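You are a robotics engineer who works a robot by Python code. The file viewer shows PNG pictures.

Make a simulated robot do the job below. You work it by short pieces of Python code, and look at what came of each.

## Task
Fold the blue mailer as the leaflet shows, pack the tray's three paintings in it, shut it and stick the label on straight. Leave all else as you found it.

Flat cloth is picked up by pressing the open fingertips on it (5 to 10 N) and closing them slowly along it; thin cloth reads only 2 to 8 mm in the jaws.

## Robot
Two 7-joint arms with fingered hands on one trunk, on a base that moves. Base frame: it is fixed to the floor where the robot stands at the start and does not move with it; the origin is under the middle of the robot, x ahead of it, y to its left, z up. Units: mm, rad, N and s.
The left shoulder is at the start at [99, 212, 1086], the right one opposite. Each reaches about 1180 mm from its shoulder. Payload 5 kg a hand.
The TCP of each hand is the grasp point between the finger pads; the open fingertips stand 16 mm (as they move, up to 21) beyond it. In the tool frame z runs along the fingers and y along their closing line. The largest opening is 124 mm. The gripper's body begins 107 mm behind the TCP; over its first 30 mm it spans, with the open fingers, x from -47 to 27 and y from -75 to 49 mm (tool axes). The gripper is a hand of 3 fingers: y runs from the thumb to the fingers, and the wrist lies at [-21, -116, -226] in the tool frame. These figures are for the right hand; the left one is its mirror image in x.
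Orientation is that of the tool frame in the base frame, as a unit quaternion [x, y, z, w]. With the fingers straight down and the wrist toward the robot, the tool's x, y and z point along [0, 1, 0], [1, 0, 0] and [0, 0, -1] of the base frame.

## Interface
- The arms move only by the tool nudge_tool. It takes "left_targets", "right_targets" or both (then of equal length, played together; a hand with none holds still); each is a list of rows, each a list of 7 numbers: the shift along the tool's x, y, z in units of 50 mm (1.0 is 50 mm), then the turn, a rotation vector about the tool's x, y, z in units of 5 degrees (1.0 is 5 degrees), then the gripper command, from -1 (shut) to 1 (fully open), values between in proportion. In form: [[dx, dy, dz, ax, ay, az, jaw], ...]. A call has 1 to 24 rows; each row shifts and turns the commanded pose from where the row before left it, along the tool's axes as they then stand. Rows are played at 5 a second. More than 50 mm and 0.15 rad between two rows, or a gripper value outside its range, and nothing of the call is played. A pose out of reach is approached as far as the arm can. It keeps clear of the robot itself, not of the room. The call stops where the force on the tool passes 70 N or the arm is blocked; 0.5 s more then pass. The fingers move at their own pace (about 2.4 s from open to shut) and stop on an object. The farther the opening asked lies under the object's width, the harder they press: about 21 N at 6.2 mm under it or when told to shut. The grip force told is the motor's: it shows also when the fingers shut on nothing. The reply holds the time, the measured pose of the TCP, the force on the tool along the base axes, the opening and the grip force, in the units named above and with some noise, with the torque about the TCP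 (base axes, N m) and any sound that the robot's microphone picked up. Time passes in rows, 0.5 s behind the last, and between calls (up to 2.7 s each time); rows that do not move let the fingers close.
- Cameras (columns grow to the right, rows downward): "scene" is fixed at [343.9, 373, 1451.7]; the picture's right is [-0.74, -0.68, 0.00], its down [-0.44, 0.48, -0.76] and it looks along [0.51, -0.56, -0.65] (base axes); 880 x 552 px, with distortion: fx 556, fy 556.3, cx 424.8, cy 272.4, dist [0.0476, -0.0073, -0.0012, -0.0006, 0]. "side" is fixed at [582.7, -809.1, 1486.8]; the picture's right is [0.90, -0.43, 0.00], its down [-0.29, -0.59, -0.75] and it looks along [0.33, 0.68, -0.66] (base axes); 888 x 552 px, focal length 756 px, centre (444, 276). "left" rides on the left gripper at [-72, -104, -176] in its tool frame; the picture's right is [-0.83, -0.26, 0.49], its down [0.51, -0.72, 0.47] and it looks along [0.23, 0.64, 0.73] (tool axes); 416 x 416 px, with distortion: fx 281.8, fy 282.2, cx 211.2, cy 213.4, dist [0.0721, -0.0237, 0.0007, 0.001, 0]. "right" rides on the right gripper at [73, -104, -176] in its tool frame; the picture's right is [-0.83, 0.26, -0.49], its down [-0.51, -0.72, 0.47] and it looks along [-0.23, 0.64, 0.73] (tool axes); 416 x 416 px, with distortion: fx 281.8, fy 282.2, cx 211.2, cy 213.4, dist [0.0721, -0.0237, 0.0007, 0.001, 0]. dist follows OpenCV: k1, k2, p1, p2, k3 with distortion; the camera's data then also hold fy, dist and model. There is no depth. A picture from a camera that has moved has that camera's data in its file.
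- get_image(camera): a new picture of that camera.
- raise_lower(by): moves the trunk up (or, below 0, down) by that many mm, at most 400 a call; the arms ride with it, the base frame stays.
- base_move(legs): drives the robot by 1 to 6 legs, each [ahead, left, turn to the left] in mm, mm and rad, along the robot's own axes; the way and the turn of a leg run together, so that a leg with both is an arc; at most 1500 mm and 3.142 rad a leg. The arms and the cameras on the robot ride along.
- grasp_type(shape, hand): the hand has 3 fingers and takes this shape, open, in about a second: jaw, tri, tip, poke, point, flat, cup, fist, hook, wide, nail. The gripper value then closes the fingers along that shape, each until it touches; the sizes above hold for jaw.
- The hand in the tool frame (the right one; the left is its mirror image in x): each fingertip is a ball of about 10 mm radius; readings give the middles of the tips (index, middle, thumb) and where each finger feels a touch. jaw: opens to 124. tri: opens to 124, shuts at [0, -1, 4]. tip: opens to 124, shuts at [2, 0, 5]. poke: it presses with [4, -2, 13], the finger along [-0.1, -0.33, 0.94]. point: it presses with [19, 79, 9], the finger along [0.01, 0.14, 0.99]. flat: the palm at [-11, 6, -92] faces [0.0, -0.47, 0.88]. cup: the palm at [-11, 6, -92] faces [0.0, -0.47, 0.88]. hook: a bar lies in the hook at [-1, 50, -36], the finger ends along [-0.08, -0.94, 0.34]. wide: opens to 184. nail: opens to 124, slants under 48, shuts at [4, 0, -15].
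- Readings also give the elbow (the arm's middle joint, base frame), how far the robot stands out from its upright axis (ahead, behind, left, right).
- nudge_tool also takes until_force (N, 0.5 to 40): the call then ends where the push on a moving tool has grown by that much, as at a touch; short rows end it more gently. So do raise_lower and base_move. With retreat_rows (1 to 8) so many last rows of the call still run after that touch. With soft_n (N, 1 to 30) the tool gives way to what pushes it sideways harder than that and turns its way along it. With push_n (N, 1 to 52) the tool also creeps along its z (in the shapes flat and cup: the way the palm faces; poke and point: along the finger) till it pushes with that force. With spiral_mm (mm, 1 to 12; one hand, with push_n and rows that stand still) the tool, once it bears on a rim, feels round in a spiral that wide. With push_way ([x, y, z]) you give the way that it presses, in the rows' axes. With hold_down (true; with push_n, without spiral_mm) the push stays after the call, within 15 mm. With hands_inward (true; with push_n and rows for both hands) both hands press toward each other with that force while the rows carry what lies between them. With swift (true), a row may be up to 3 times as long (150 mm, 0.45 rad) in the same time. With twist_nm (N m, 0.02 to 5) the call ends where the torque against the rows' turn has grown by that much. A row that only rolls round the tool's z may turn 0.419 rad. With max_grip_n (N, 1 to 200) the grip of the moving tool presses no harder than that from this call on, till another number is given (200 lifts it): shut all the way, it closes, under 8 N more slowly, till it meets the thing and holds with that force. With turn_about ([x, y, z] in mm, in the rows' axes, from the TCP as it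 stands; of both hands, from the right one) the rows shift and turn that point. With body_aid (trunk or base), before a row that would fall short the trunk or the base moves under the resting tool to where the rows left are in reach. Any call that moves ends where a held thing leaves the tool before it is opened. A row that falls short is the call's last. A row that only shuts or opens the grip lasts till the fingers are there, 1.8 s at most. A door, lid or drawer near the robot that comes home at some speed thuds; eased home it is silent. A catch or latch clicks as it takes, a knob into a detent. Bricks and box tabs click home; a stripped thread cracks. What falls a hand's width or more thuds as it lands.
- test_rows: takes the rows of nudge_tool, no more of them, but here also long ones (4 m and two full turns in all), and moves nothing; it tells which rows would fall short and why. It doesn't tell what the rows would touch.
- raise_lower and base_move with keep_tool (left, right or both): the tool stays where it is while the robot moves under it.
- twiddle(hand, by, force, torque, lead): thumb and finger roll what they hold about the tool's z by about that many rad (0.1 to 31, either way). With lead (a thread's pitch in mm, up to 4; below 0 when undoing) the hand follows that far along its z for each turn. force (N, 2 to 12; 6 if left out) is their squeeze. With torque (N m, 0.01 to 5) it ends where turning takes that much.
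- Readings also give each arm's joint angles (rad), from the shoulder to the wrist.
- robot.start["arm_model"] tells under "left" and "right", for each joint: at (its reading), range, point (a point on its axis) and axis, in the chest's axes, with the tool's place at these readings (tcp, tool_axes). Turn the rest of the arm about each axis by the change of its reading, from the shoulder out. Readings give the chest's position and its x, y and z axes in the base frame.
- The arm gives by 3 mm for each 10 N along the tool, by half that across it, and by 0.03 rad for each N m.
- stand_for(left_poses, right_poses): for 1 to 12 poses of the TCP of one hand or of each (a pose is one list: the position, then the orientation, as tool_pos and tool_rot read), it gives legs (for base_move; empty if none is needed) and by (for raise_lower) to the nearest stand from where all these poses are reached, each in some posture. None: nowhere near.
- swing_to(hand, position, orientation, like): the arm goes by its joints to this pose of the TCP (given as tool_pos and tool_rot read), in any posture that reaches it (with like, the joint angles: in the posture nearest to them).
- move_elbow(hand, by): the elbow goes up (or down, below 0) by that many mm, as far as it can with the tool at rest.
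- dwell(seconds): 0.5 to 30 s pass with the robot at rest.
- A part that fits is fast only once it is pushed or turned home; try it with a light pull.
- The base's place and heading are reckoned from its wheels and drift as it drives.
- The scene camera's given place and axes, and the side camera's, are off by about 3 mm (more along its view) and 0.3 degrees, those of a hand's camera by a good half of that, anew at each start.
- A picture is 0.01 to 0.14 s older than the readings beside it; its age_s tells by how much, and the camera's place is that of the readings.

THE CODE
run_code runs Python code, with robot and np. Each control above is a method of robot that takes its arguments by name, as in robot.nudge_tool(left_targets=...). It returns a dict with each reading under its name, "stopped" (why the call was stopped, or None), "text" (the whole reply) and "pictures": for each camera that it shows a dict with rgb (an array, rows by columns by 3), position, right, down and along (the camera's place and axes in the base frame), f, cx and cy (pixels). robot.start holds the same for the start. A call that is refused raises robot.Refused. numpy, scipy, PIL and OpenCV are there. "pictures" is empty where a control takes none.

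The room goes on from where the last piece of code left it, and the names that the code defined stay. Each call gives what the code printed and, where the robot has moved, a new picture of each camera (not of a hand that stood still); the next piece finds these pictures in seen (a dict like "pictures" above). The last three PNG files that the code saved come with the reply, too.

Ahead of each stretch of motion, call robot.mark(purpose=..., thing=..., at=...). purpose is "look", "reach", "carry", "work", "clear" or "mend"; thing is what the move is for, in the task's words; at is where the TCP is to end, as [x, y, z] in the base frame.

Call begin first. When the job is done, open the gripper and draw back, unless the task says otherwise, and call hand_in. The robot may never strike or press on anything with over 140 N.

Request:
begin()

```text
The code runs in /workdir/runs/start0.
time: 0.0
left_tool_pos: [820.8, 274.6, 961.9]
left_tool_rot: [0.706, 0.708, 0.0, 0.0]
left_ft_force: [-0.3, 0.2, -0.2]
left_wrist_torque: [-0.01, -0.05, 0.03]
left_grip_width: 123.7
left_grip_force: 0.0
left_shape: jaw
left_fingertips: [[-9.1, 71.3, 3.9], [15.8, 71.7, 5.5], [-0.1, -71.1, 2.0]]
left_joint angles: [1.527, 0.48, -0.244, 1.822, 0.553, -1.92, 0.351]
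left_elbow: [456.0, 425.6, 847.2]
right_tool_pos: [588.9, -334.4, 1014.3]
right_tool_rot: [0.707, 0.707, 0.001, 0.0]
right_ft_force: [0.7, 1.0, -0.2]
right_wrist_torque: [0.0, -0.05, -0.03]
right_grip_width: 123.6
right_grip_force: 0.0
right_shape: jaw
right_fingertips: [[9.7, 70.8, 4.2], [-15.8, 71.9, 5.0], [0.6, -72.5, 2.3]]
right_joint angles: [1.503, 1.215, -0.335, 2.334, -1.888, 1.742, -2.307]
right_elbow: [257.1, -657.8, 998.8]
trunk travel left (down, up): [-275.0, 288.0]
robot x, y, heading: [3.1, -0.1, -0.001]
stands out: [917.0, 297.0, 512.0, 750.0]
chest position: [82.4, 1.0, 1097.0]
chest axes: [[0.8074, 0.0, -0.59], [0.0, 1.0, 0.0], [0.59, 0.0, 0.8074]]
at 0 s; pictures: scene, right, left, side
```

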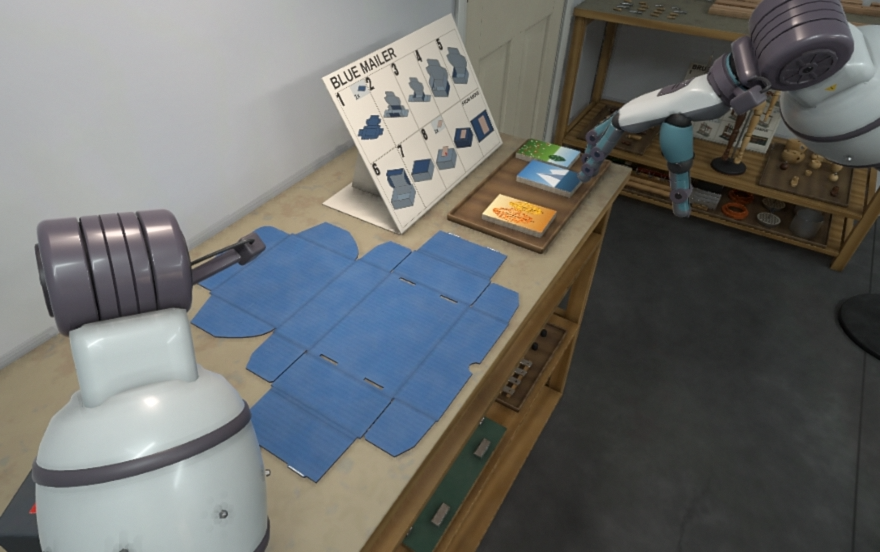

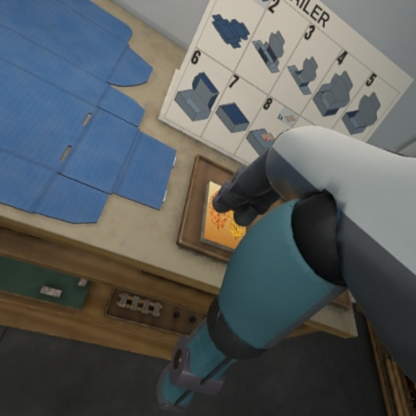

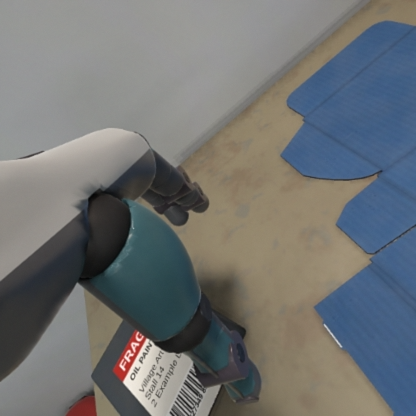

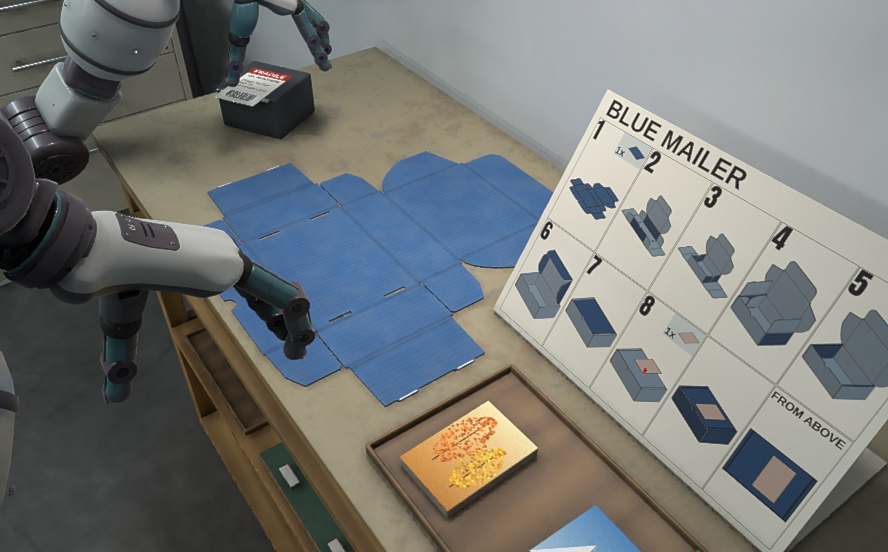

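```python
import cv2, numpy as np, os
from PIL import Image
print(robot.start.keys())
P=robot.start['pictures']
for k,v in P.items():
    print(k,{a:(b if a!='rgb' else b.shape) for a,b in v.items()})
    Image.fromarray(v['rgb']).save(f'start_{k}.png')
def crop(img,x0,y0,x1,y1,s,name):
    im=cv2.resize(np.ascontiguousarray(img[y0:y1,x0:x1]),None,fx=s,fy=s,interpolation=cv2.INTER_CUBIC)
    Image.fromarray(im).save(name)
crop(P['side']['rgb'],490,80,888,552,3,'a.png')
crop(P['scene']['rgb'],310,0,520,240,5,'b.png')
print(robot.start['arm_model'])
print(os.getcwd())
```

```text
dict_keys(['stopped', 'text', 'time', 'left_tool_pos', 'left_tool_rot', 'left_ft_force', 'left_wrist_torque', 'left_grip_width', 'left_grip_force', 'left_shape', 'left_fingertips', 'left_joint angles', 'left_elbow', 'right_tool_pos', 'right_tool_rot', 'right_ft_force', 'right_wrist_torque', 'right_grip_width', 'right_grip_force', 'right_shape', 'right_fingertips', 'right_joint angles', 'right_elbow', 'trunk travel left (down, up)', 'robot x, y, heading', 'stands out', 'chest position', 'chest axes', 'pictures', 'arm_model'])
scene {'position': array([ 343.9,  373. , 1451.7]), 'right': array([-0.736, -0.677,  0.   ]), 'down': array([-0.4417,  0.4802, -0.7578]), 'along': array([ 0.5131, -0.5577, -0.6525]), 'f': 556.0, 'cx': 424.8, 'cy': 272.4, 'fy': 556.3, 'dist': array([ 0.0476, -0.0073, -0.0012, -0.0006,  0.    ]), 'model': 'radial', 'age_s': 0.071, 'rgb': (552, 880, 3)}
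right {'position': array([ 483.1, -261.6, 1191. ]), 'right': array([ 0.2612, -0.8297,  0.4933]), 'down': array([-0.7212, -0.5074, -0.4715]), 'along': array([ 0.6416, -0.2327, -0.7309]), 'f': 281.8, 'cx': 211.2, 'cy': 213.4, 'fy': 282.2, 'dist': array([ 0.0721, -0.0237,  0.0007,  0.001 ,  0.    ]), 'model': 'radial', 'age_s': 0.043, 'rgb': (416, 416, 3)}
left {'position': array([ 717.4,  202.3, 1138. ]), 'right': array([-0.2614, -0.8296, -0.4935]), 'down': array([-0.7218,  0.5074, -0.4706]), 'along': array([ 0.6407,  0.2331, -0.7314]), 'f': 281.8, 'cx': 211.2, 'cy': 213.4, 'fy': 282.2, 'dist': array([ 0.0721, -0.0237,  0.0007,  0.001 ,  0.    ]), 'model': 'radial', 'age_s': 0.035, 'rgb': (416, 416, 3)}
side {'position': array([ 582.7, -809.1, 1486.8]), 'right': array([ 0.9014, -0.433 ,  0.    ]), 'down': array([-0.2852, -0.5936, -0.7525]), 'along': array([ 0.3259,  0.6783, -0.6585]), 'f': 755.7, 'cx': 444.0, 'cy': 276.0, 'age_s': 0.08, 'rgb': (552, 888, 3)}
{'left': {'at': [1.52769, 0.47927, -0.24522, 1.82247, 0.55327, -1.92039, 0.35151], 'range': [[-1.15192, 2.96706], [-0.40143, 2.56563], [-2.56563, 2.56563], [0.03491, 2.51327], [-2.86234, 2.86234], [-2.00713, 2.00713], [-3.00197, 3.00197]], 'point': [[20.0, 127.9, 0.0], [20.0, 211.7, 0.0], [147.2, 277.9, -5.5], [449.6, 424.6, 16.4], [471.6, 393.0, 157.0], [450.0, 295.9, 440.3], [502.6, 295.9, 424.4]], 'axis': [[0.0, -1.0, 0.0], [0.043, 0.0, 0.9991], [-0.8865, -0.4611, 0.0382], [0.4365, -0.8608, -0.2617], [0.0721, 0.3234, -0.9435], [-0.0998, -0.9389, -0.3295], [-0.957, 0.0, 0.2899]], 'slides': [False, False, False, False, False, False, False], 'tcp': [676.5, 274.5, 326.5], 'tool_axes': [[0.0, 1.0, -0.0001], [0.8075, 0.0001, 0.5898], [0.5898, -0.0001, -0.8075]]}, 'right': {'at': [1.50203, 1.21475, -0.33458, 2.33316, -1.88845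, 1.74201, -2.30767], 'range': [[-1.15192, 2.96706], [-0.40143, 2.56563], [-2.56563, 2.56563], [0.03491, 2.51327], [-2.86234, 2.86234], [-2.00713, 2.00713], [-3.00197, 3.00197]], 'point': [[20.0, -128.0, 0.0], [20.0, -211.7, 0.0], [69.9, -346.3, -3.4], [199.7, -656.0, 21.6], [222.1, -574.4, 140.3], [230.7, -355.1, 345.4], [283.3, -355.2, 329.5]], 'axis': [[0.0, -1.0, 0.0], [-0.0686, 0.0, -0.9976], [0.3478, -0.9373, -0.0239], [-0.8607, -0.3293, 0.3883], [0.0287, 0.73, 0.6828], [-0.2141, 0.6717, -0.7092], [0.9572, -0.0004, -0.2894]], 'slides': [False, False, False, False, False, False, False], 'tcp': [457.3, -333.9, 231.7], 'tool_axes': [[0.0003, 1.0, -0.0004], [0.8072, 0.0, 0.5903], [0.5903, -0.0005, -0.8072]]}}
/workdir/runs/start0
at 0 s; pictures: start_side.png, a.png, b.png
```

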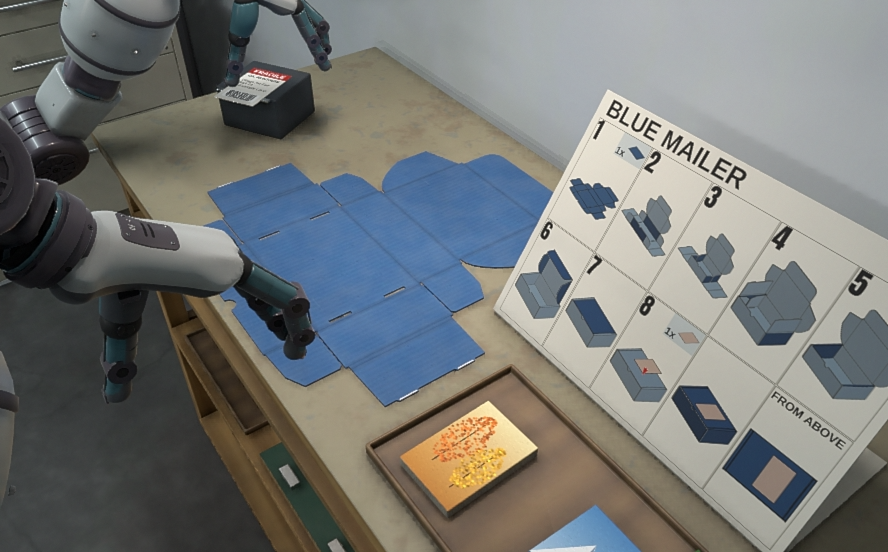

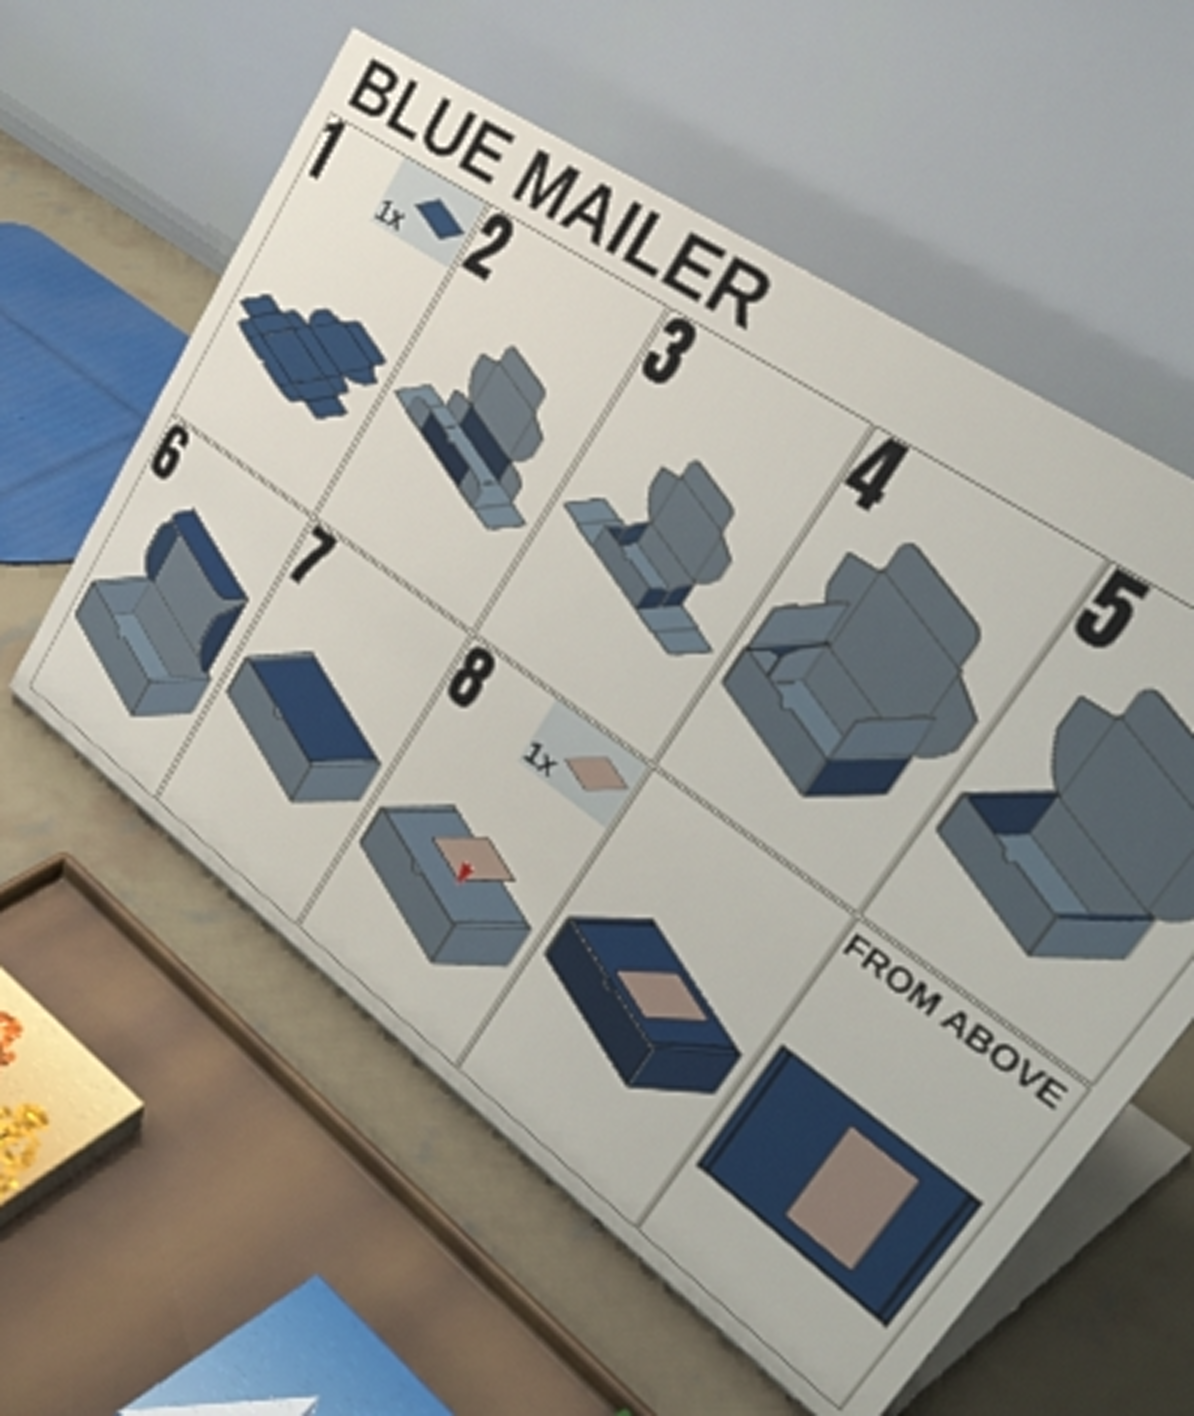

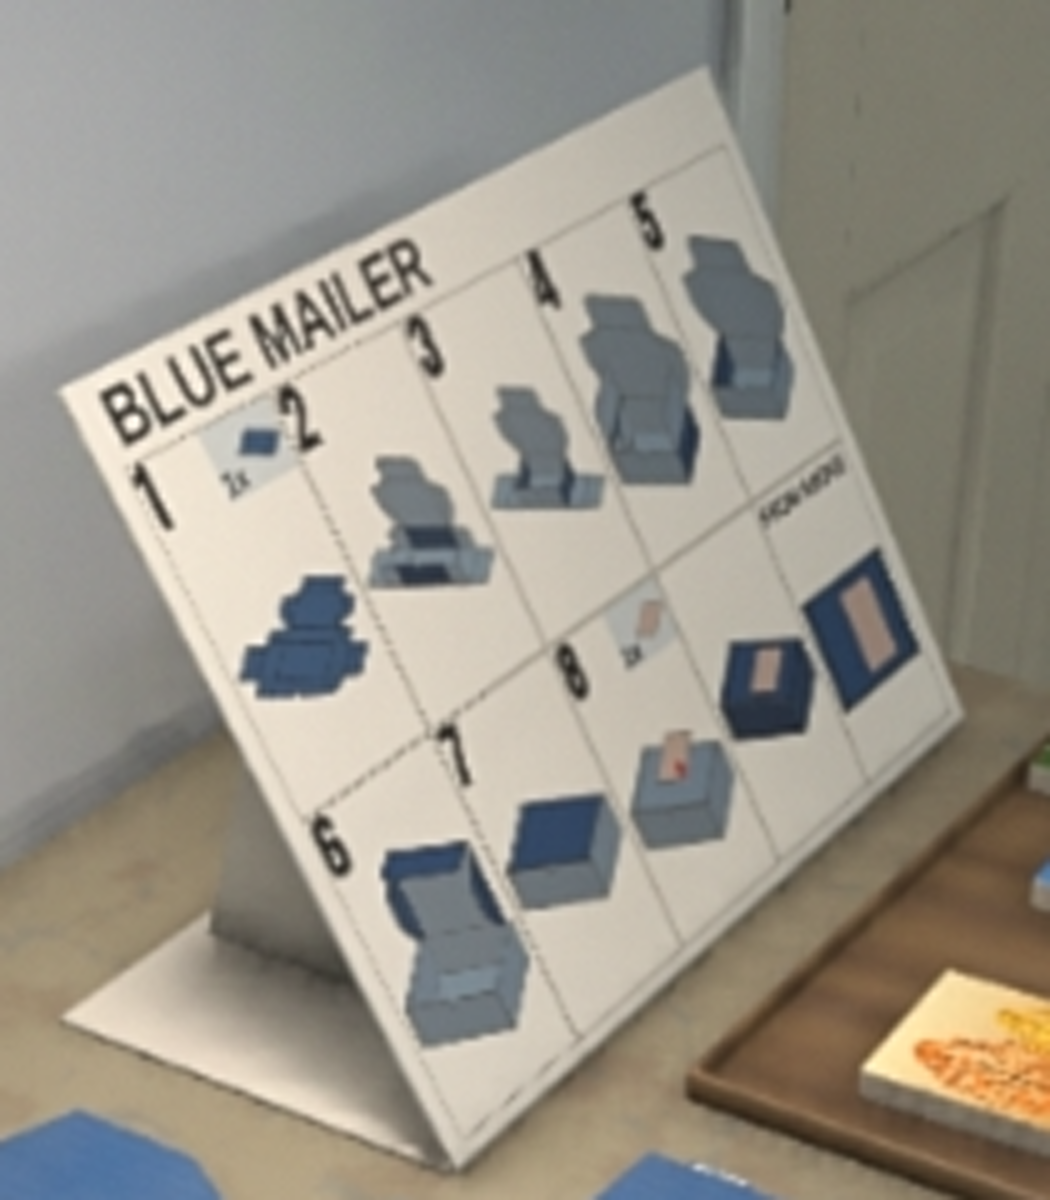

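```python
from scipy.spatial.transform import Rotation as Rot
from scipy.optimize import least_squares
def Kd(c):
    K=np.array([[c['f'],0,c['cx']],[0,c.get('fy',c['f']),c['cy']],[0,0,1.]])
    return K,np.array(c.get('dist',np.zeros(5)),float)
def Rc(c):
    R=np.array([c['right'],c['down'],c['along']],float)
    u,s,vt=np.linalg.svd(R); return u@vt
def proj(c,X):
    X=np.asarray(X,float); sh=X.shape[:-1]
    p=(X.reshape(-1,3)-c['position'])@Rc(c).T
    K,d=Kd(c); x=p[:,0]/p[:,2]; y=p[:,1]/p[:,2]; r2=x*x+y*y
    rad=1+d[0]*r2+d[1]*r2**2+d[4]*r2**3
    xd=x*rad+2*d[2]*x*y+d[3]*(r2+2*x*x); yd=y*rad+d[2]*(r2+2*y*y)+2*d[3]*x*y
    uv=np.stack([K[0,0]*xd+K[0,2],K[1,1]*yd+K[1,2]],-1)
    uv[(p[:,2]<=1)|(r2>2.5)]=-1e4
    return uv.reshape(sh+(2,))
def ray(c,uv):
    K,d=Kd(c)
    n=cv2.undistortPoints(np.array(uv,float).reshape(-1,1,2),K,d).reshape(-1,2)
    v=np.c_[n,np.ones(len(n))]@Rc(c); v/=np.linalg.norm(v,axis=1)[:,None]
    return v[0] if np.ndim(uv)==1 else v
def onz(c,uv,z):
    v=ray(c,uv); t=(z-c['position'][2])/v[...,2]
    return c['position']+v*np.asarray(t)[...,None]
def tri(*obs):
    A=np.zeros((3,3));b=np.zeros(3)
    for c,uv in obs:
        v=ray(c,uv);M=np.eye(3)-np.outer(v,v);A+=M;b+=M@c['position']
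    X=np.linalg.solve(A,b)
    return X,[np.round(proj(c,X)-uv,1) for c,uv in obs]
def avg(cam,n=6):
    ims=[]
    for i in range(n):
        r=robot.get_image(camera=cam); c=r['pictures'][cam]; ims.append(c['rgb'].astype(float))
    c=dict(c); c['rgb']=np.clip(np.mean(ims,0)+.5,0,255).astype(np.uint8); return c
def gcrop(c,x0,y0,x1,y1,s,name=None,step=20,pts=None,lines=None,gain=1):
    img=c['rgb']
    im=cv2.resize(np.ascontiguousarray(img[y0:y1,x0:x1]),None,fx=s,fy=s,interpolation=cv2.INTER_CUBIC)
    if gain!=1: im=np.clip(im.astype(float)*gain,0,255).astype(np.uint8)
    f=lambda u,v:(int(round((u-x0+.5)*s-.5)),int(round((v-y0+.5)*s-.5)))
    if step:
        for x in range((x0//step+1)*step,x1,step):
            a=f(x,y0); cv2.line(im,(a[0],0),(a[0],8),(255,255,0),1); cv2.putText(im,str(x),(a[0]-12,20),0,.4,(255,255,0),1)
        for y in range((y0//step+1)*step,y1,step):
            a=f(x0,y); cv2.line(im,(0,a[1]),(8,a[1]),(255,255,0),1); cv2.putText(im,str(y),(10,a[1]+4),0,.4,(255,255,0),1)
    if pts is not None:
        for p in proj(c,np.array(pts)): cv2.circle(im,f(*p),3,(255,0,0),1)
    if lines is not None:
        for L in lines:
            q=proj(c,np.array(L))
            for a,b in zip(q[:-1],q[1:]):
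                if a[0]>-5000 and b[0]>-5000: cv2.line(im,f(*a),f(*b),(255,60,0),1,cv2.LINE_AA)
    if name: Image.fromarray(im).save(name)
    return im
C0={k:avg(k,6) for k in ['scene','side','left','right']}
gcrop(C0['scene'],180,210,540,490,4,'a.png')
gcrop(C0['side'],190,135,570,420,4,'b.png')
gcrop(C0['side'],190,40,350,150,6,'c.png',step=10)
print(robot.get_image(camera='side')['time'])
```

```text
Traceback (most recent call last):
  File "code2", line 61, in <module>
    print(robot.get_image(camera='side')['time'])
          ~~~~~~~~~~~~~~~~~~~~~~~~~~~~~~^^^^^^^^
KeyError: 'time'
at 0 s; pictures: a.png, b.png, c.png
```

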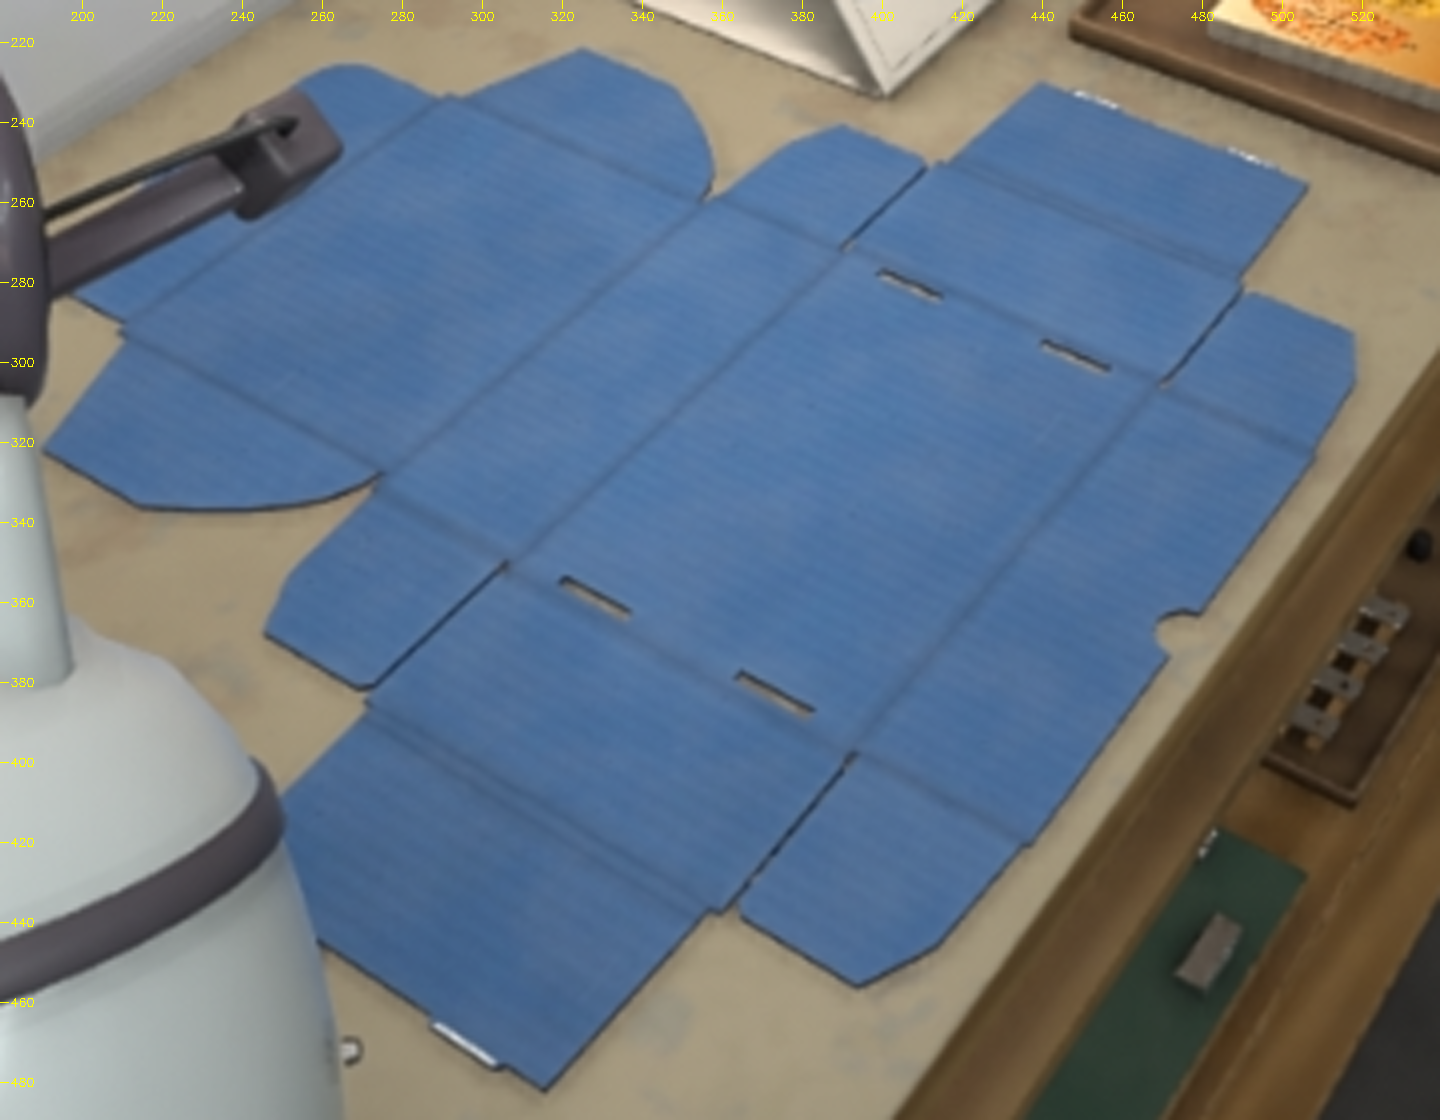

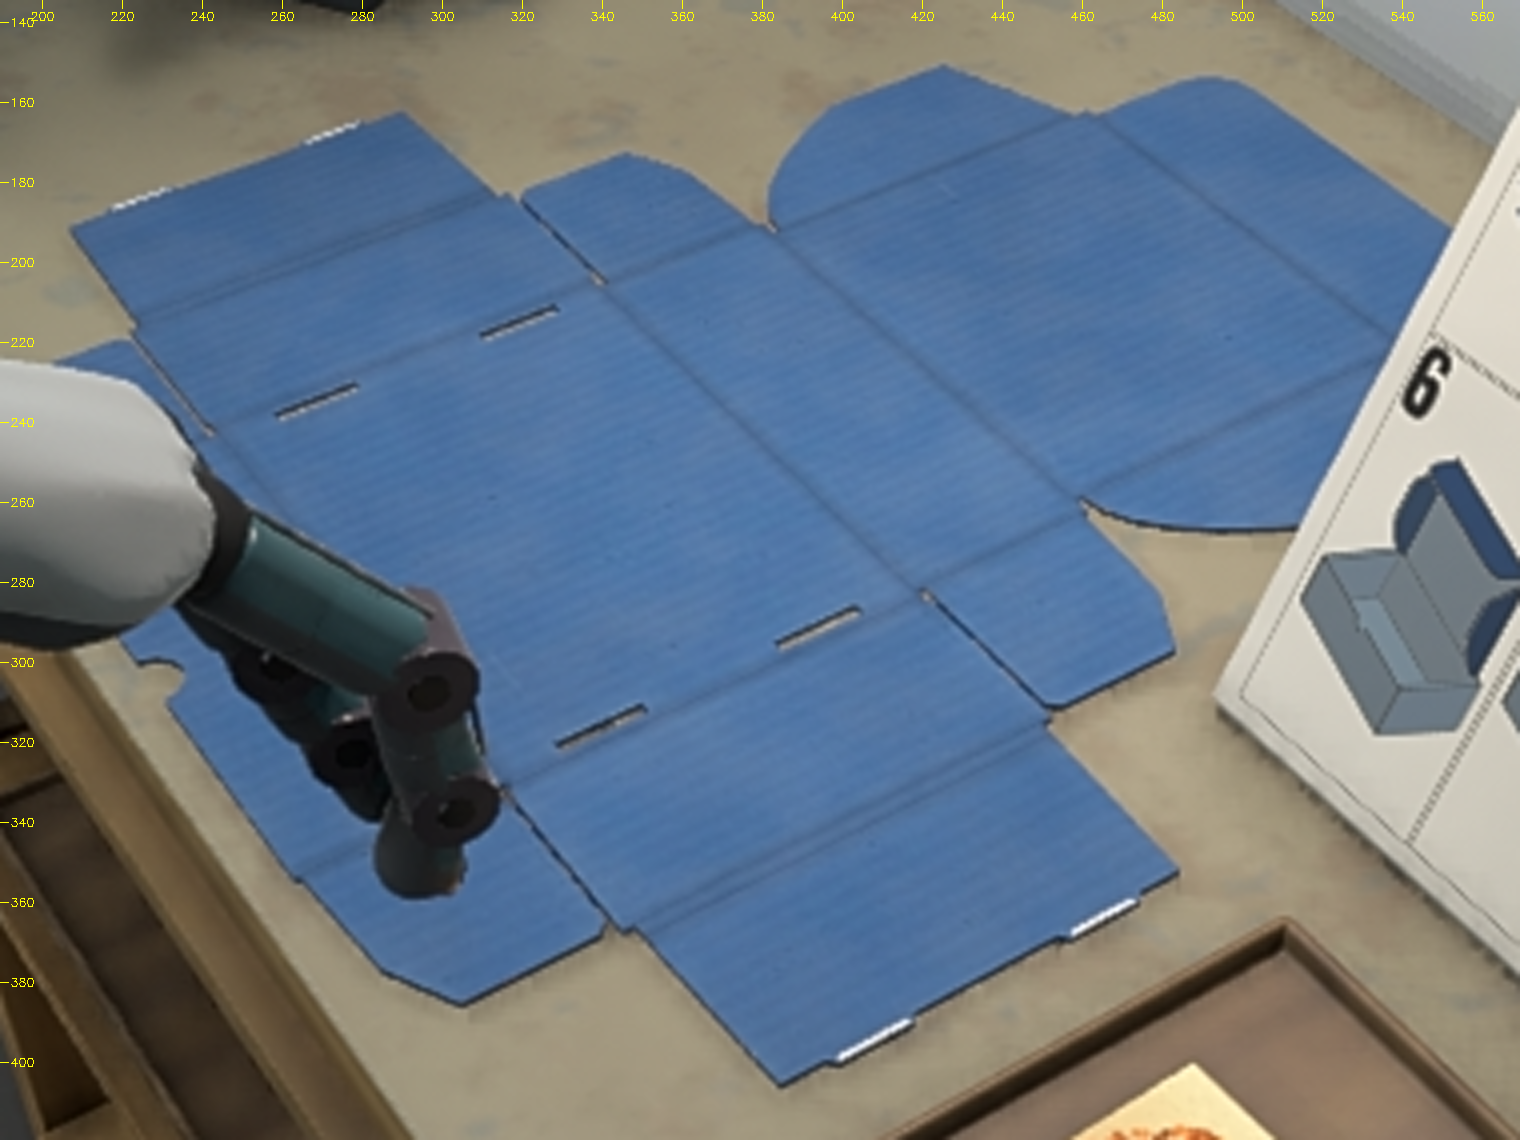

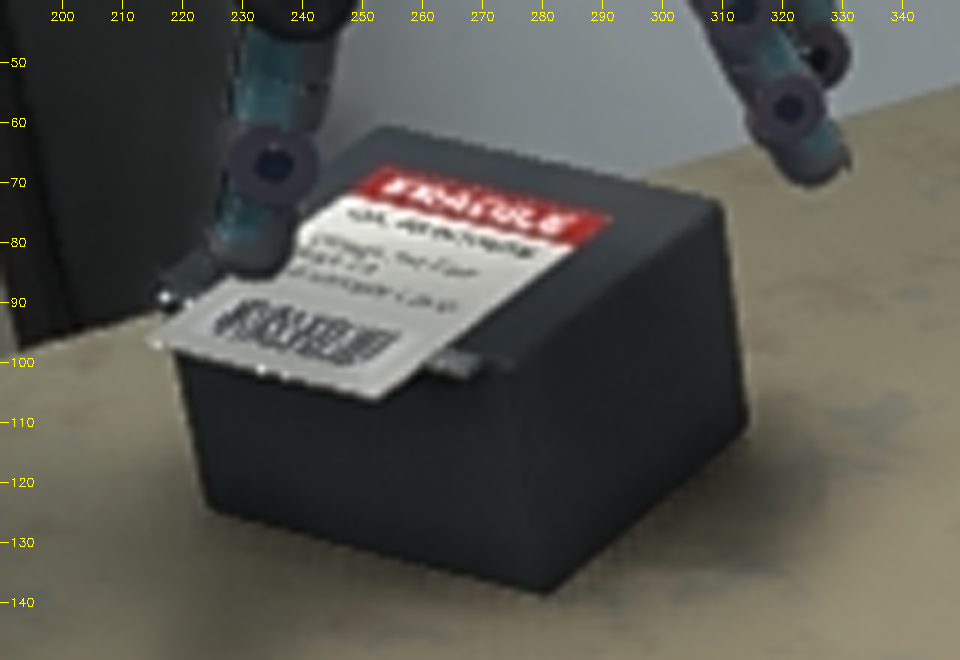

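```python
sc,sd=C0['scene'],C0['side']
A=lambda x,y:np.array([180+(x+.5)/4-.5,210+(y+.5)/4-.5])
B=lambda x,y:np.array([190+(x+.5)/4-.5,135+(y+.5)/4-.5])
pairs={'slotRB':(A(911,284),B(818,627)),'slotRF':(A(1076,356),B(602,727)),'slotLB':(A(596,597),B(520,323)),'slotLF':(A(775,693),B(317,402)),
'RinnerB':(A(1041,82),B(1180,872)),'RinnerF':(A(1309,185),B(781,1084)),'LinnerF':(A(545,1089),B(69,229)),'dustL':(A(43,450),B(944,64)),'earLB':(A(264,633),B(627,152)),'earRB':(A(842,124),B(1176,651)),'earRF':(A(1355,333),B(462,1004))}
for k,(a,b) in pairs.items():
    X,e=tri((sc,a),(sd,b)); print(k,X.round(1),e)
```

```text
slotRB [ 840.6 -125.8  825.7] [array([1. , 0.9]), array([ 1.2, -1.3])]
slotRF [ 761.1 -139.9  825.6] [array([0.8, 0.6]), array([ 1. , -0.9])]
slotLB [806.6  74.9 824.9] [array([1.1, 1. ]), array([ 1. , -1.1])]
slotLF [726.6  60.8 825.1] [array([1.2, 1. ]), array([ 1.1, -1. ])]
RinnerB [ 896.2 -271.8  824.7] [array([0.8, 0.8]), array([ 1.2, -1.3])]
RinnerF [ 757.8 -295.3  824.7] [array([0.7, 0.5]), array([ 1. , -0.9])]
LinnerF [670.8 207.5 824.1] [array([1.3, 1.1]), array([ 1. , -0.9])]
dustL [1021.4  170.8  824.5] [array([1.1, 1.1]), array([ 0.8, -1.2])]
earLB [881.2 165.3 824.5] [array([1.1, 1.1]), array([ 0.9, -1.1])]
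earRB [ 941.4 -184.8  824.7] [array([1.1, 1.1]), array([ 1.4, -1.7])]
earRF [ 686.3 -229.3  824.9] [array([0.6, 0.4]), array([ 0.8, -0.7])]
at 0 s; pictures: none, as the robot has not moved
```

```python
def ortho(c,O,ang,u0,u1,v0,v1,z,s=2,name=None,grid=20,lines=None):
    # image up = +u (away), image left = +v
    ca,sa=np.cos(ang),np.sin(ang)
    U=u1-(np.arange(int((u1-u0)*s))+.5)/s; V=v1-(np.arange(int((v1-v0)*s))+.5)/s
    uu,vv=np.meshgrid(U,V,indexing='ij')
    X=np.stack([O[0]+ca*uu-sa*vv,O[1]+sa*uu+ca*vv,np.full_like(uu,z)],-1)
    q=proj(c,X).astype(np.float32)
    im=cv2.remap(c['rgb'],q[...,0],q[...,1],cv2.INTER_CUBIC)
    if grid:
        for u in range(int(np.ceil(u0/grid)*grid),int(u1),grid):
            y=int((u1-u)*s); cv2.line(im,(0,y),(10,y),(255,255,0),1); cv2.putText(im,str(u),(12,y+4),0,.4,(255,255,0),1)
            for v in range(int(np.ceil(v0/grid)*grid),int(v1),grid): cv2.circle(im,(int((v1-v)*s),y),1,(255,255,0),-1)
        for i,v in enumerate(range(int(np.ceil(v0/grid)*grid),int(v1),grid)):
            x=int((v1-v)*s); cv2.line(im,(x,0),(x,10),(255,255,0),1); cv2.putText(im,str(v),(x-12,22+12*(i%2)),0,.4,(255,255,0),1)
    if lines:
        for L in lines:
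            p=[(int(round((v1-v)*s-.5)),int(round((u1-u)*s-.5))) for u,v in L]
            for a,b in zip(p[:-1],p[1:]): cv2.line(im,a,b,(255,60,0),1,cv2.LINE_AA)
    if name: Image.fromarray(im).save(name)
    return im
O=np.array([783.7,-32.5]); ang=np.arctan2(34.1+0,201.)
ang=np.arctan2((806.6+726.6-840.6-761.1)*-1,(74.9+60.8+125.8+139.9)); print(np.degrees(ang))
ortho(sc,O,ang,-200,380,-300,300,825,2.4,'a.png');ortho(sd,O,ang,-200,380,-300,300,825,2.4,'b.png')
a=ortho(sc,(0,0),0,500,1300,-800,700,823,1,None,50);b=ortho(sd,(0,0),0,500,1300,-800,700,823,1,None,50)
Image.fromarray(np.vstack([a,b])).save('c.png')
```

```text
9.684388794942155
at 0 s; pictures: a.png, b.png, c.png
```

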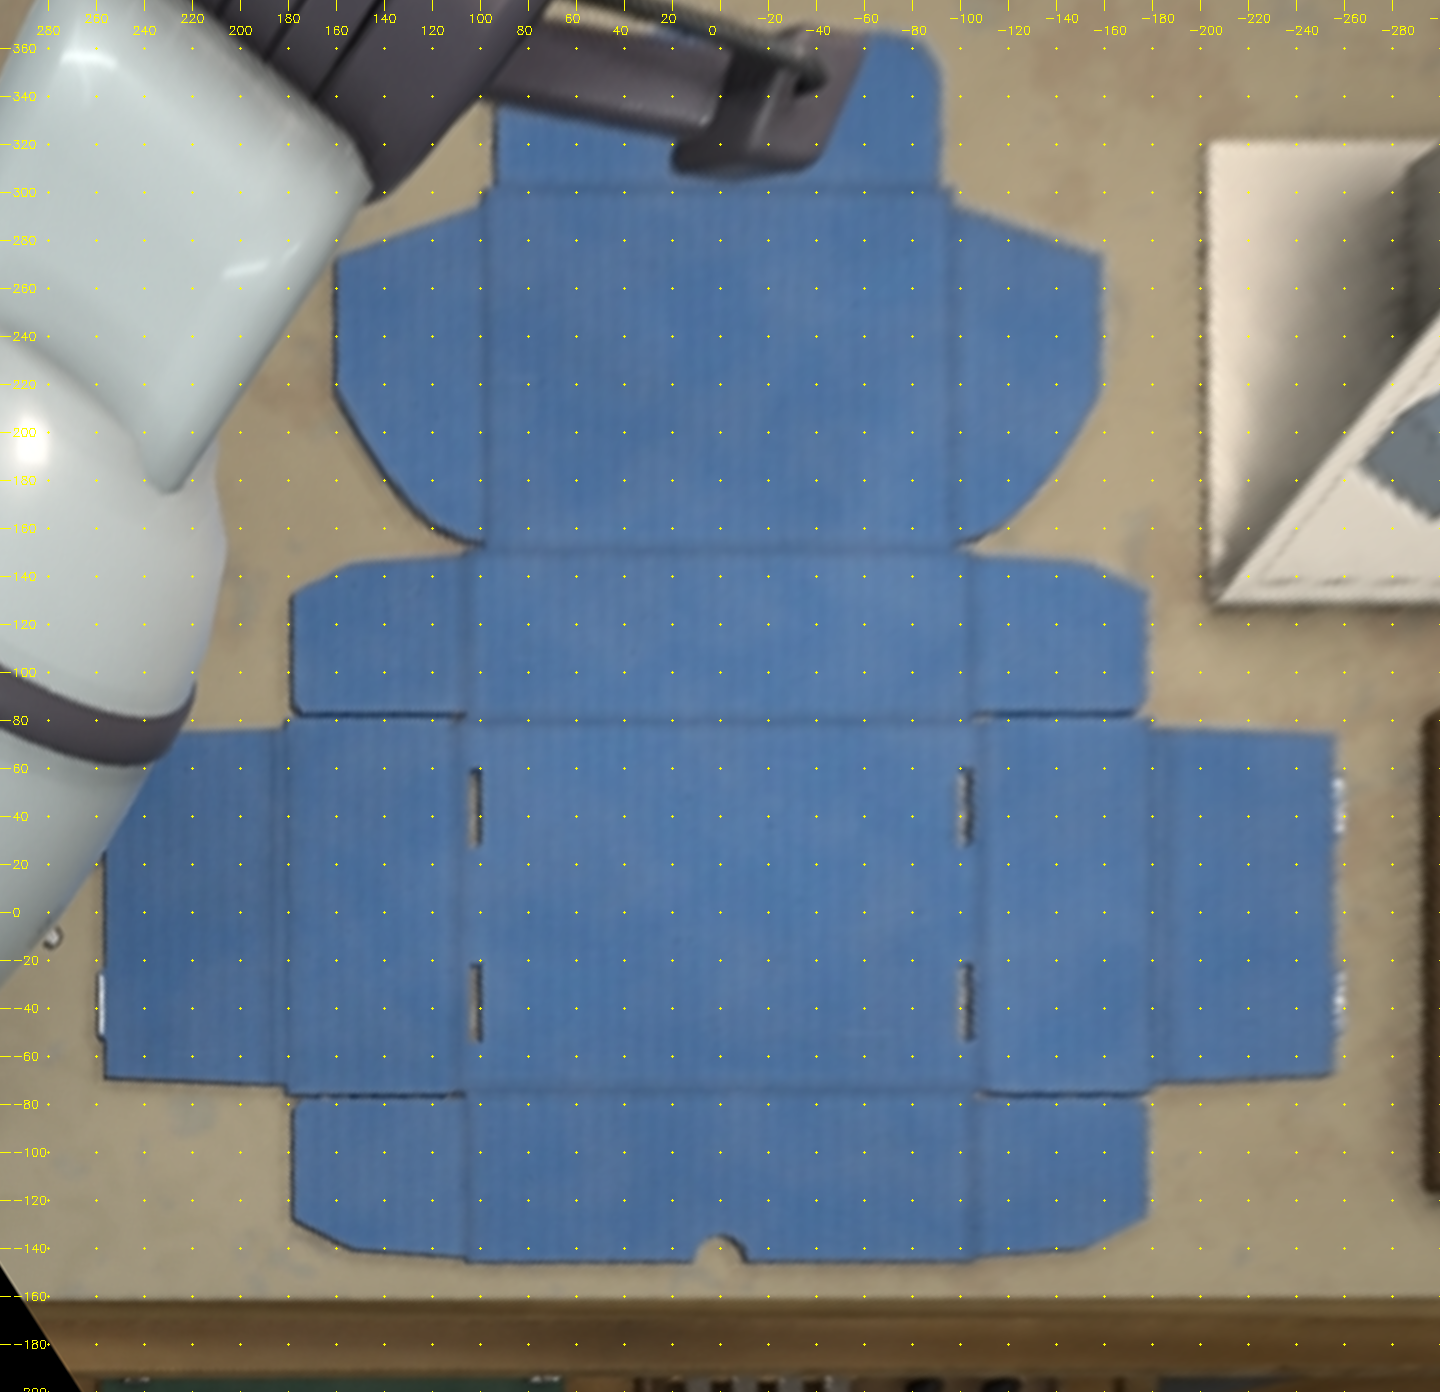

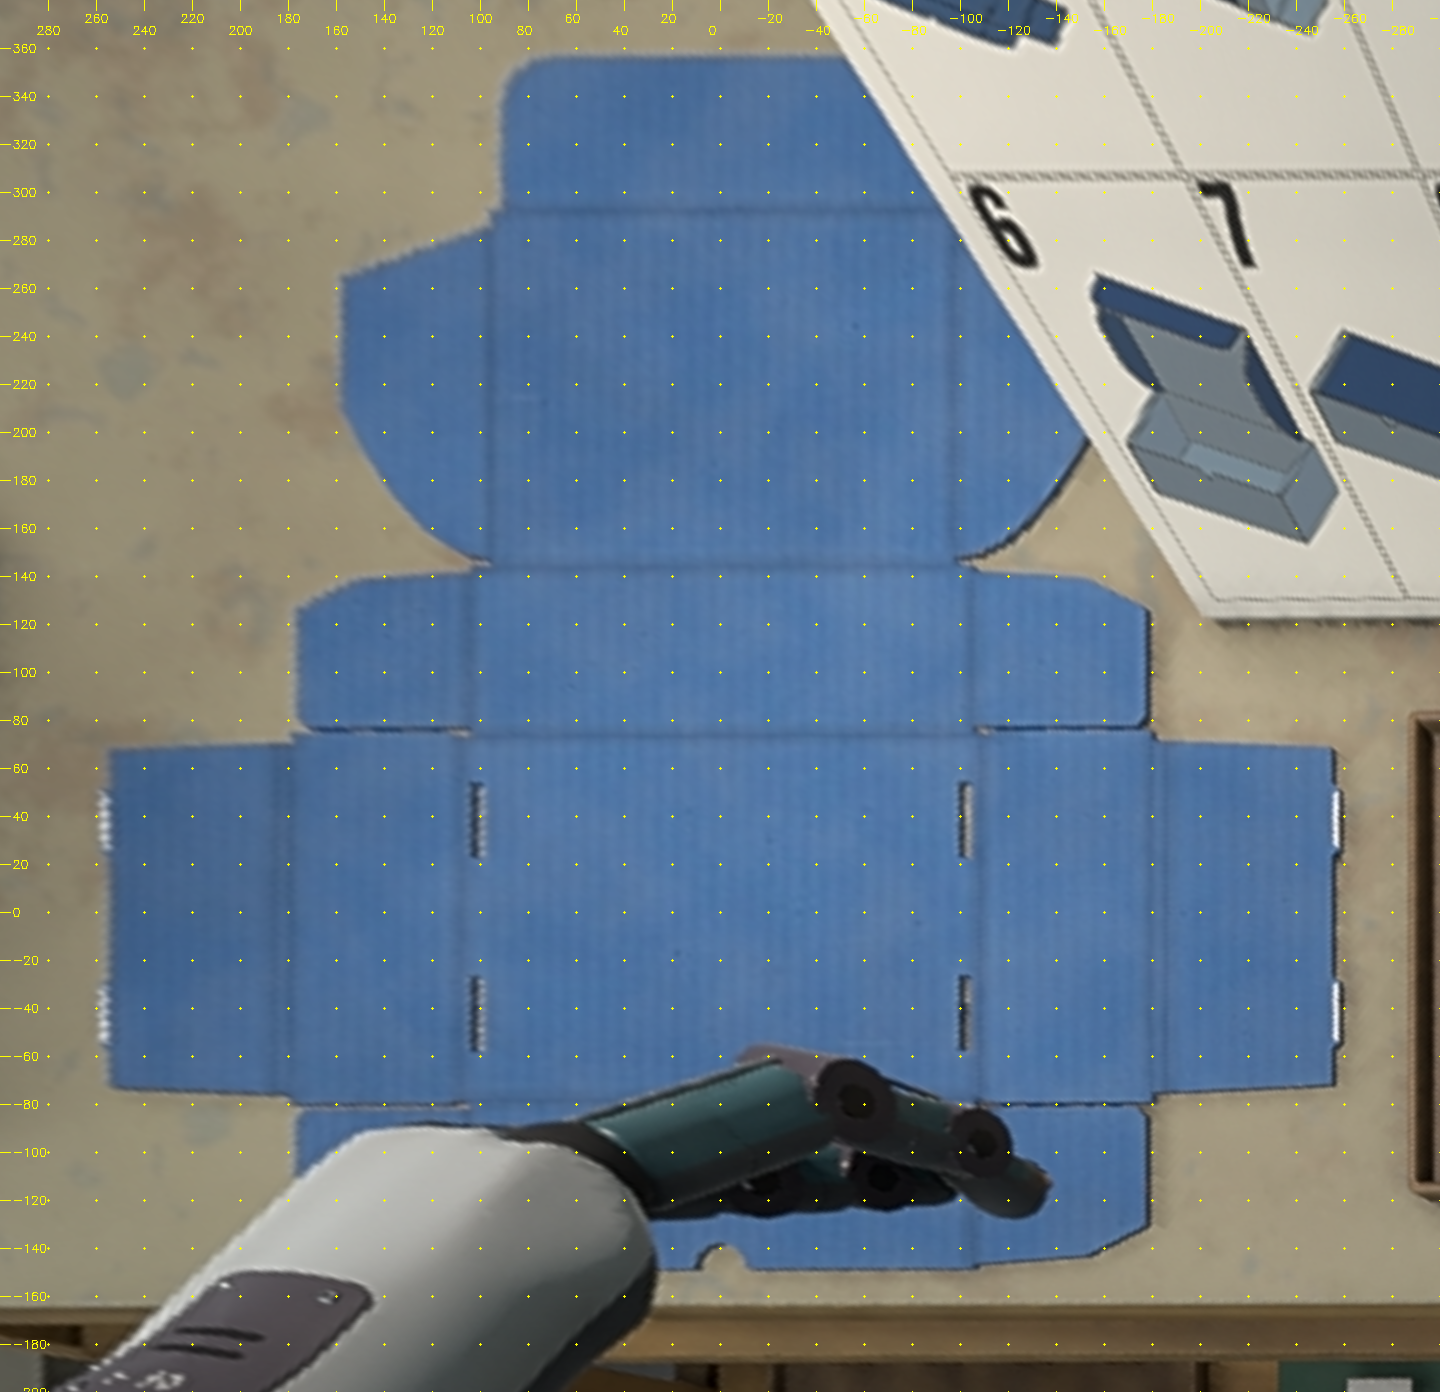

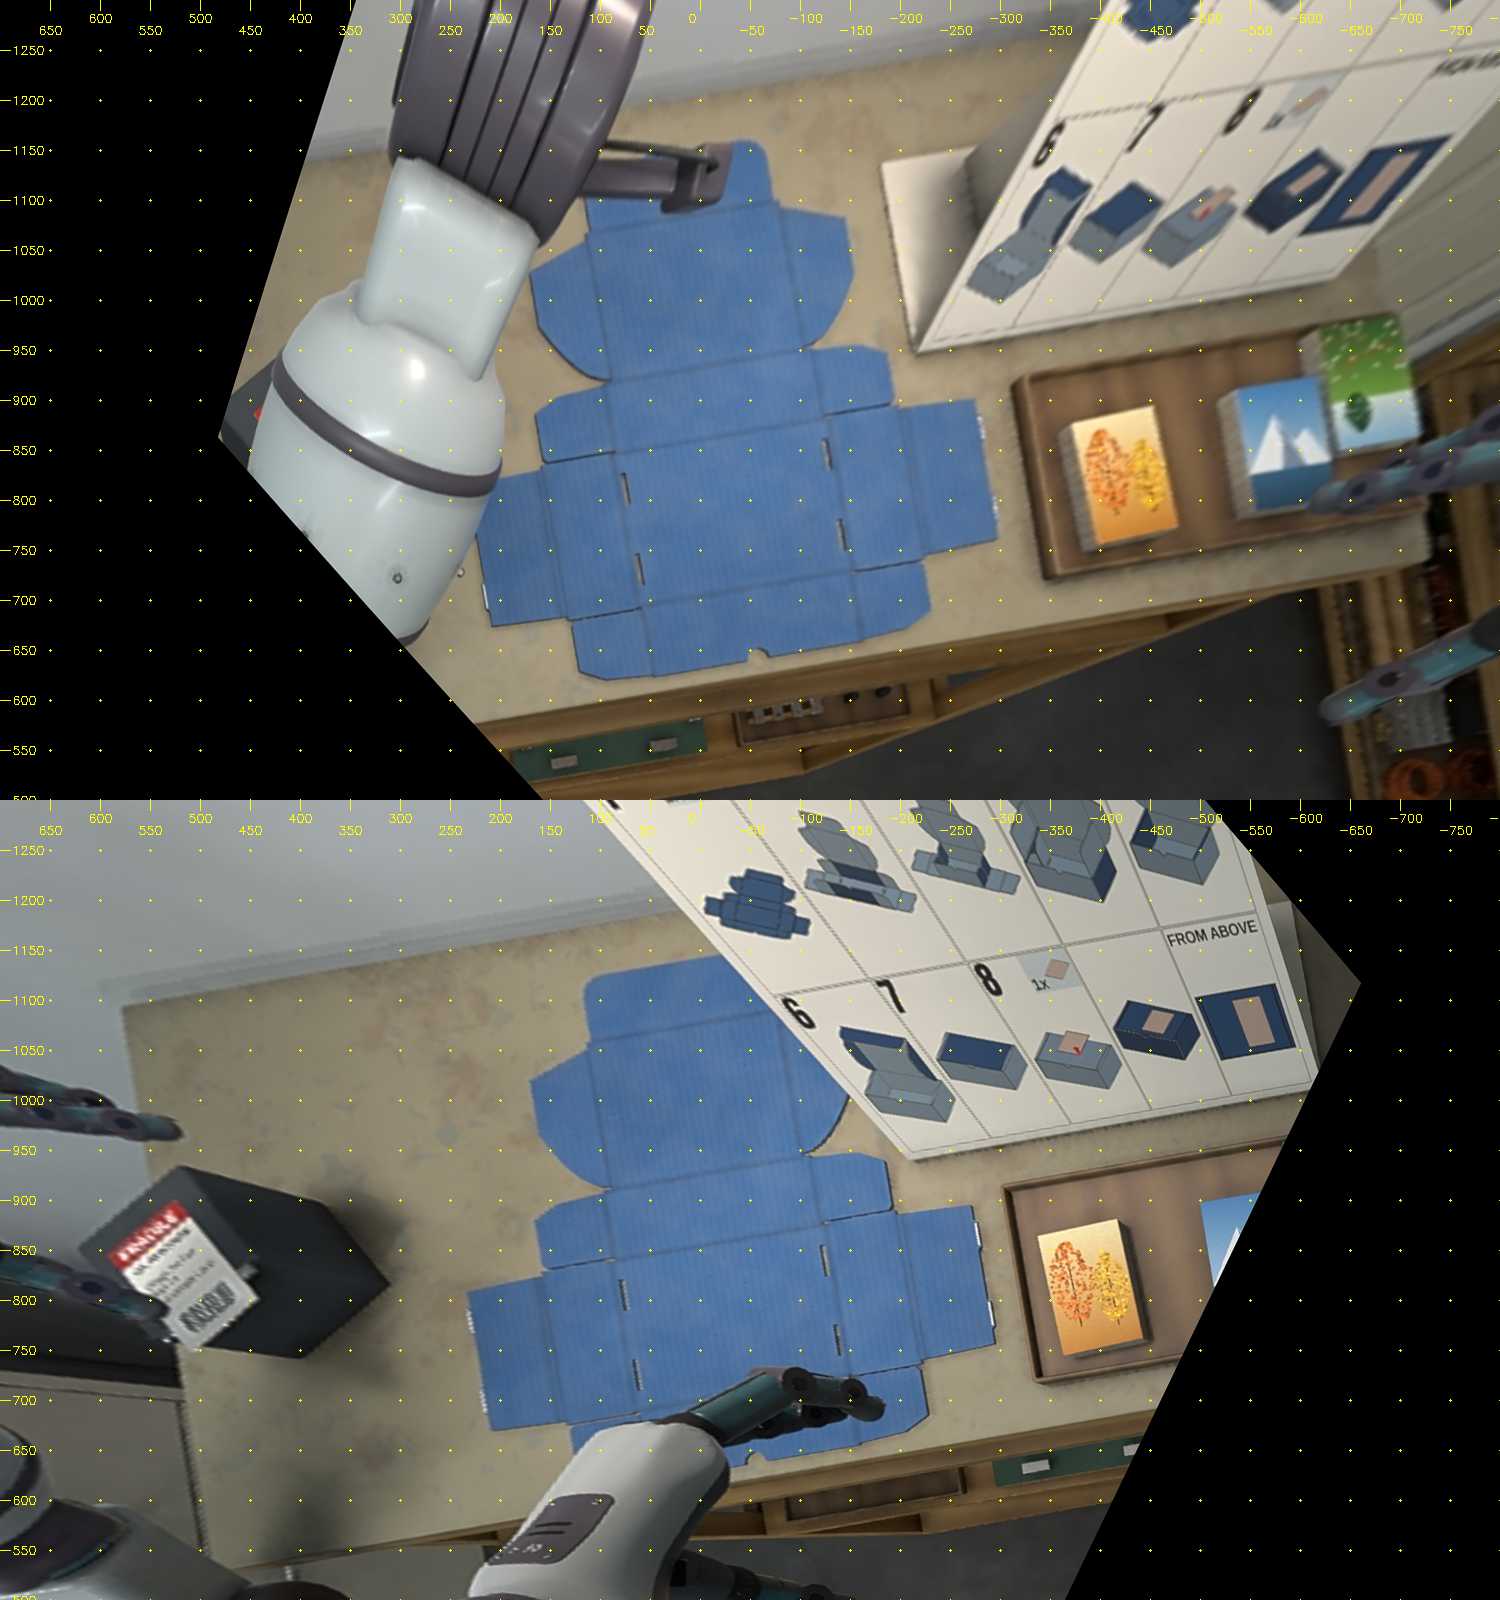

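```python
# leaflet corners
Bb=lambda x,y:np.array([310+(x+.5)/5-.5,(y+.5)/5-.5])
Aa=lambda x,y:np.array([490+(x+.5)/3-.5,80+(y+.5)/3-.5])
TL,e=tri((sc,Bb(60,388)),(sd,Aa(352,28)));print(TL,e)
BL,e=tri((sc,Bb(455,1168)),(sd,Aa(12,692)));print(BL,e)
BR=onz(sc,Bb(962,715),BL[2]);print(BR)
ex=np.array([np.sin(ang),-np.cos(ang),0]); ey=(BL-TL); H=np.linalg.norm(ey); ey/=H; W=np.linalg.norm(BR-BL);print(W,H)
s=3.6
xx,yy=np.meshgrid(np.arange(-10,W+10,1/s),np.arange(-10,H+10,1/s))
X=TL+xx[...,None]*ex+yy[...,None]*ey
q=proj(sd,X).astype(np.float32)
Image.fromarray(cv2.remap(sd['rgb'],q[...,0],q[...,1],cv2.INTER_CUBIC)).save('a.png')
gcrop(C0['left'],0,0,416,416,2.5,'b.png');gcrop(C0['right'],0,0,416,416,2.5,'c.png')
```

```text
[1087.71977114 -185.31254877 1087.36459717] [array([1.1, 1.9]), array([ 1.4, -2.8])]
[ 941.1934022  -212.74179973  826.11057792] [array([1.2, 1.2]), array([ 1.6, -2. ])]
[1018.6830761  -628.89553789  826.11057792]
423.30672489923484 300.79229241296844
at 0 s; pictures: a.png, b.png, c.png
```

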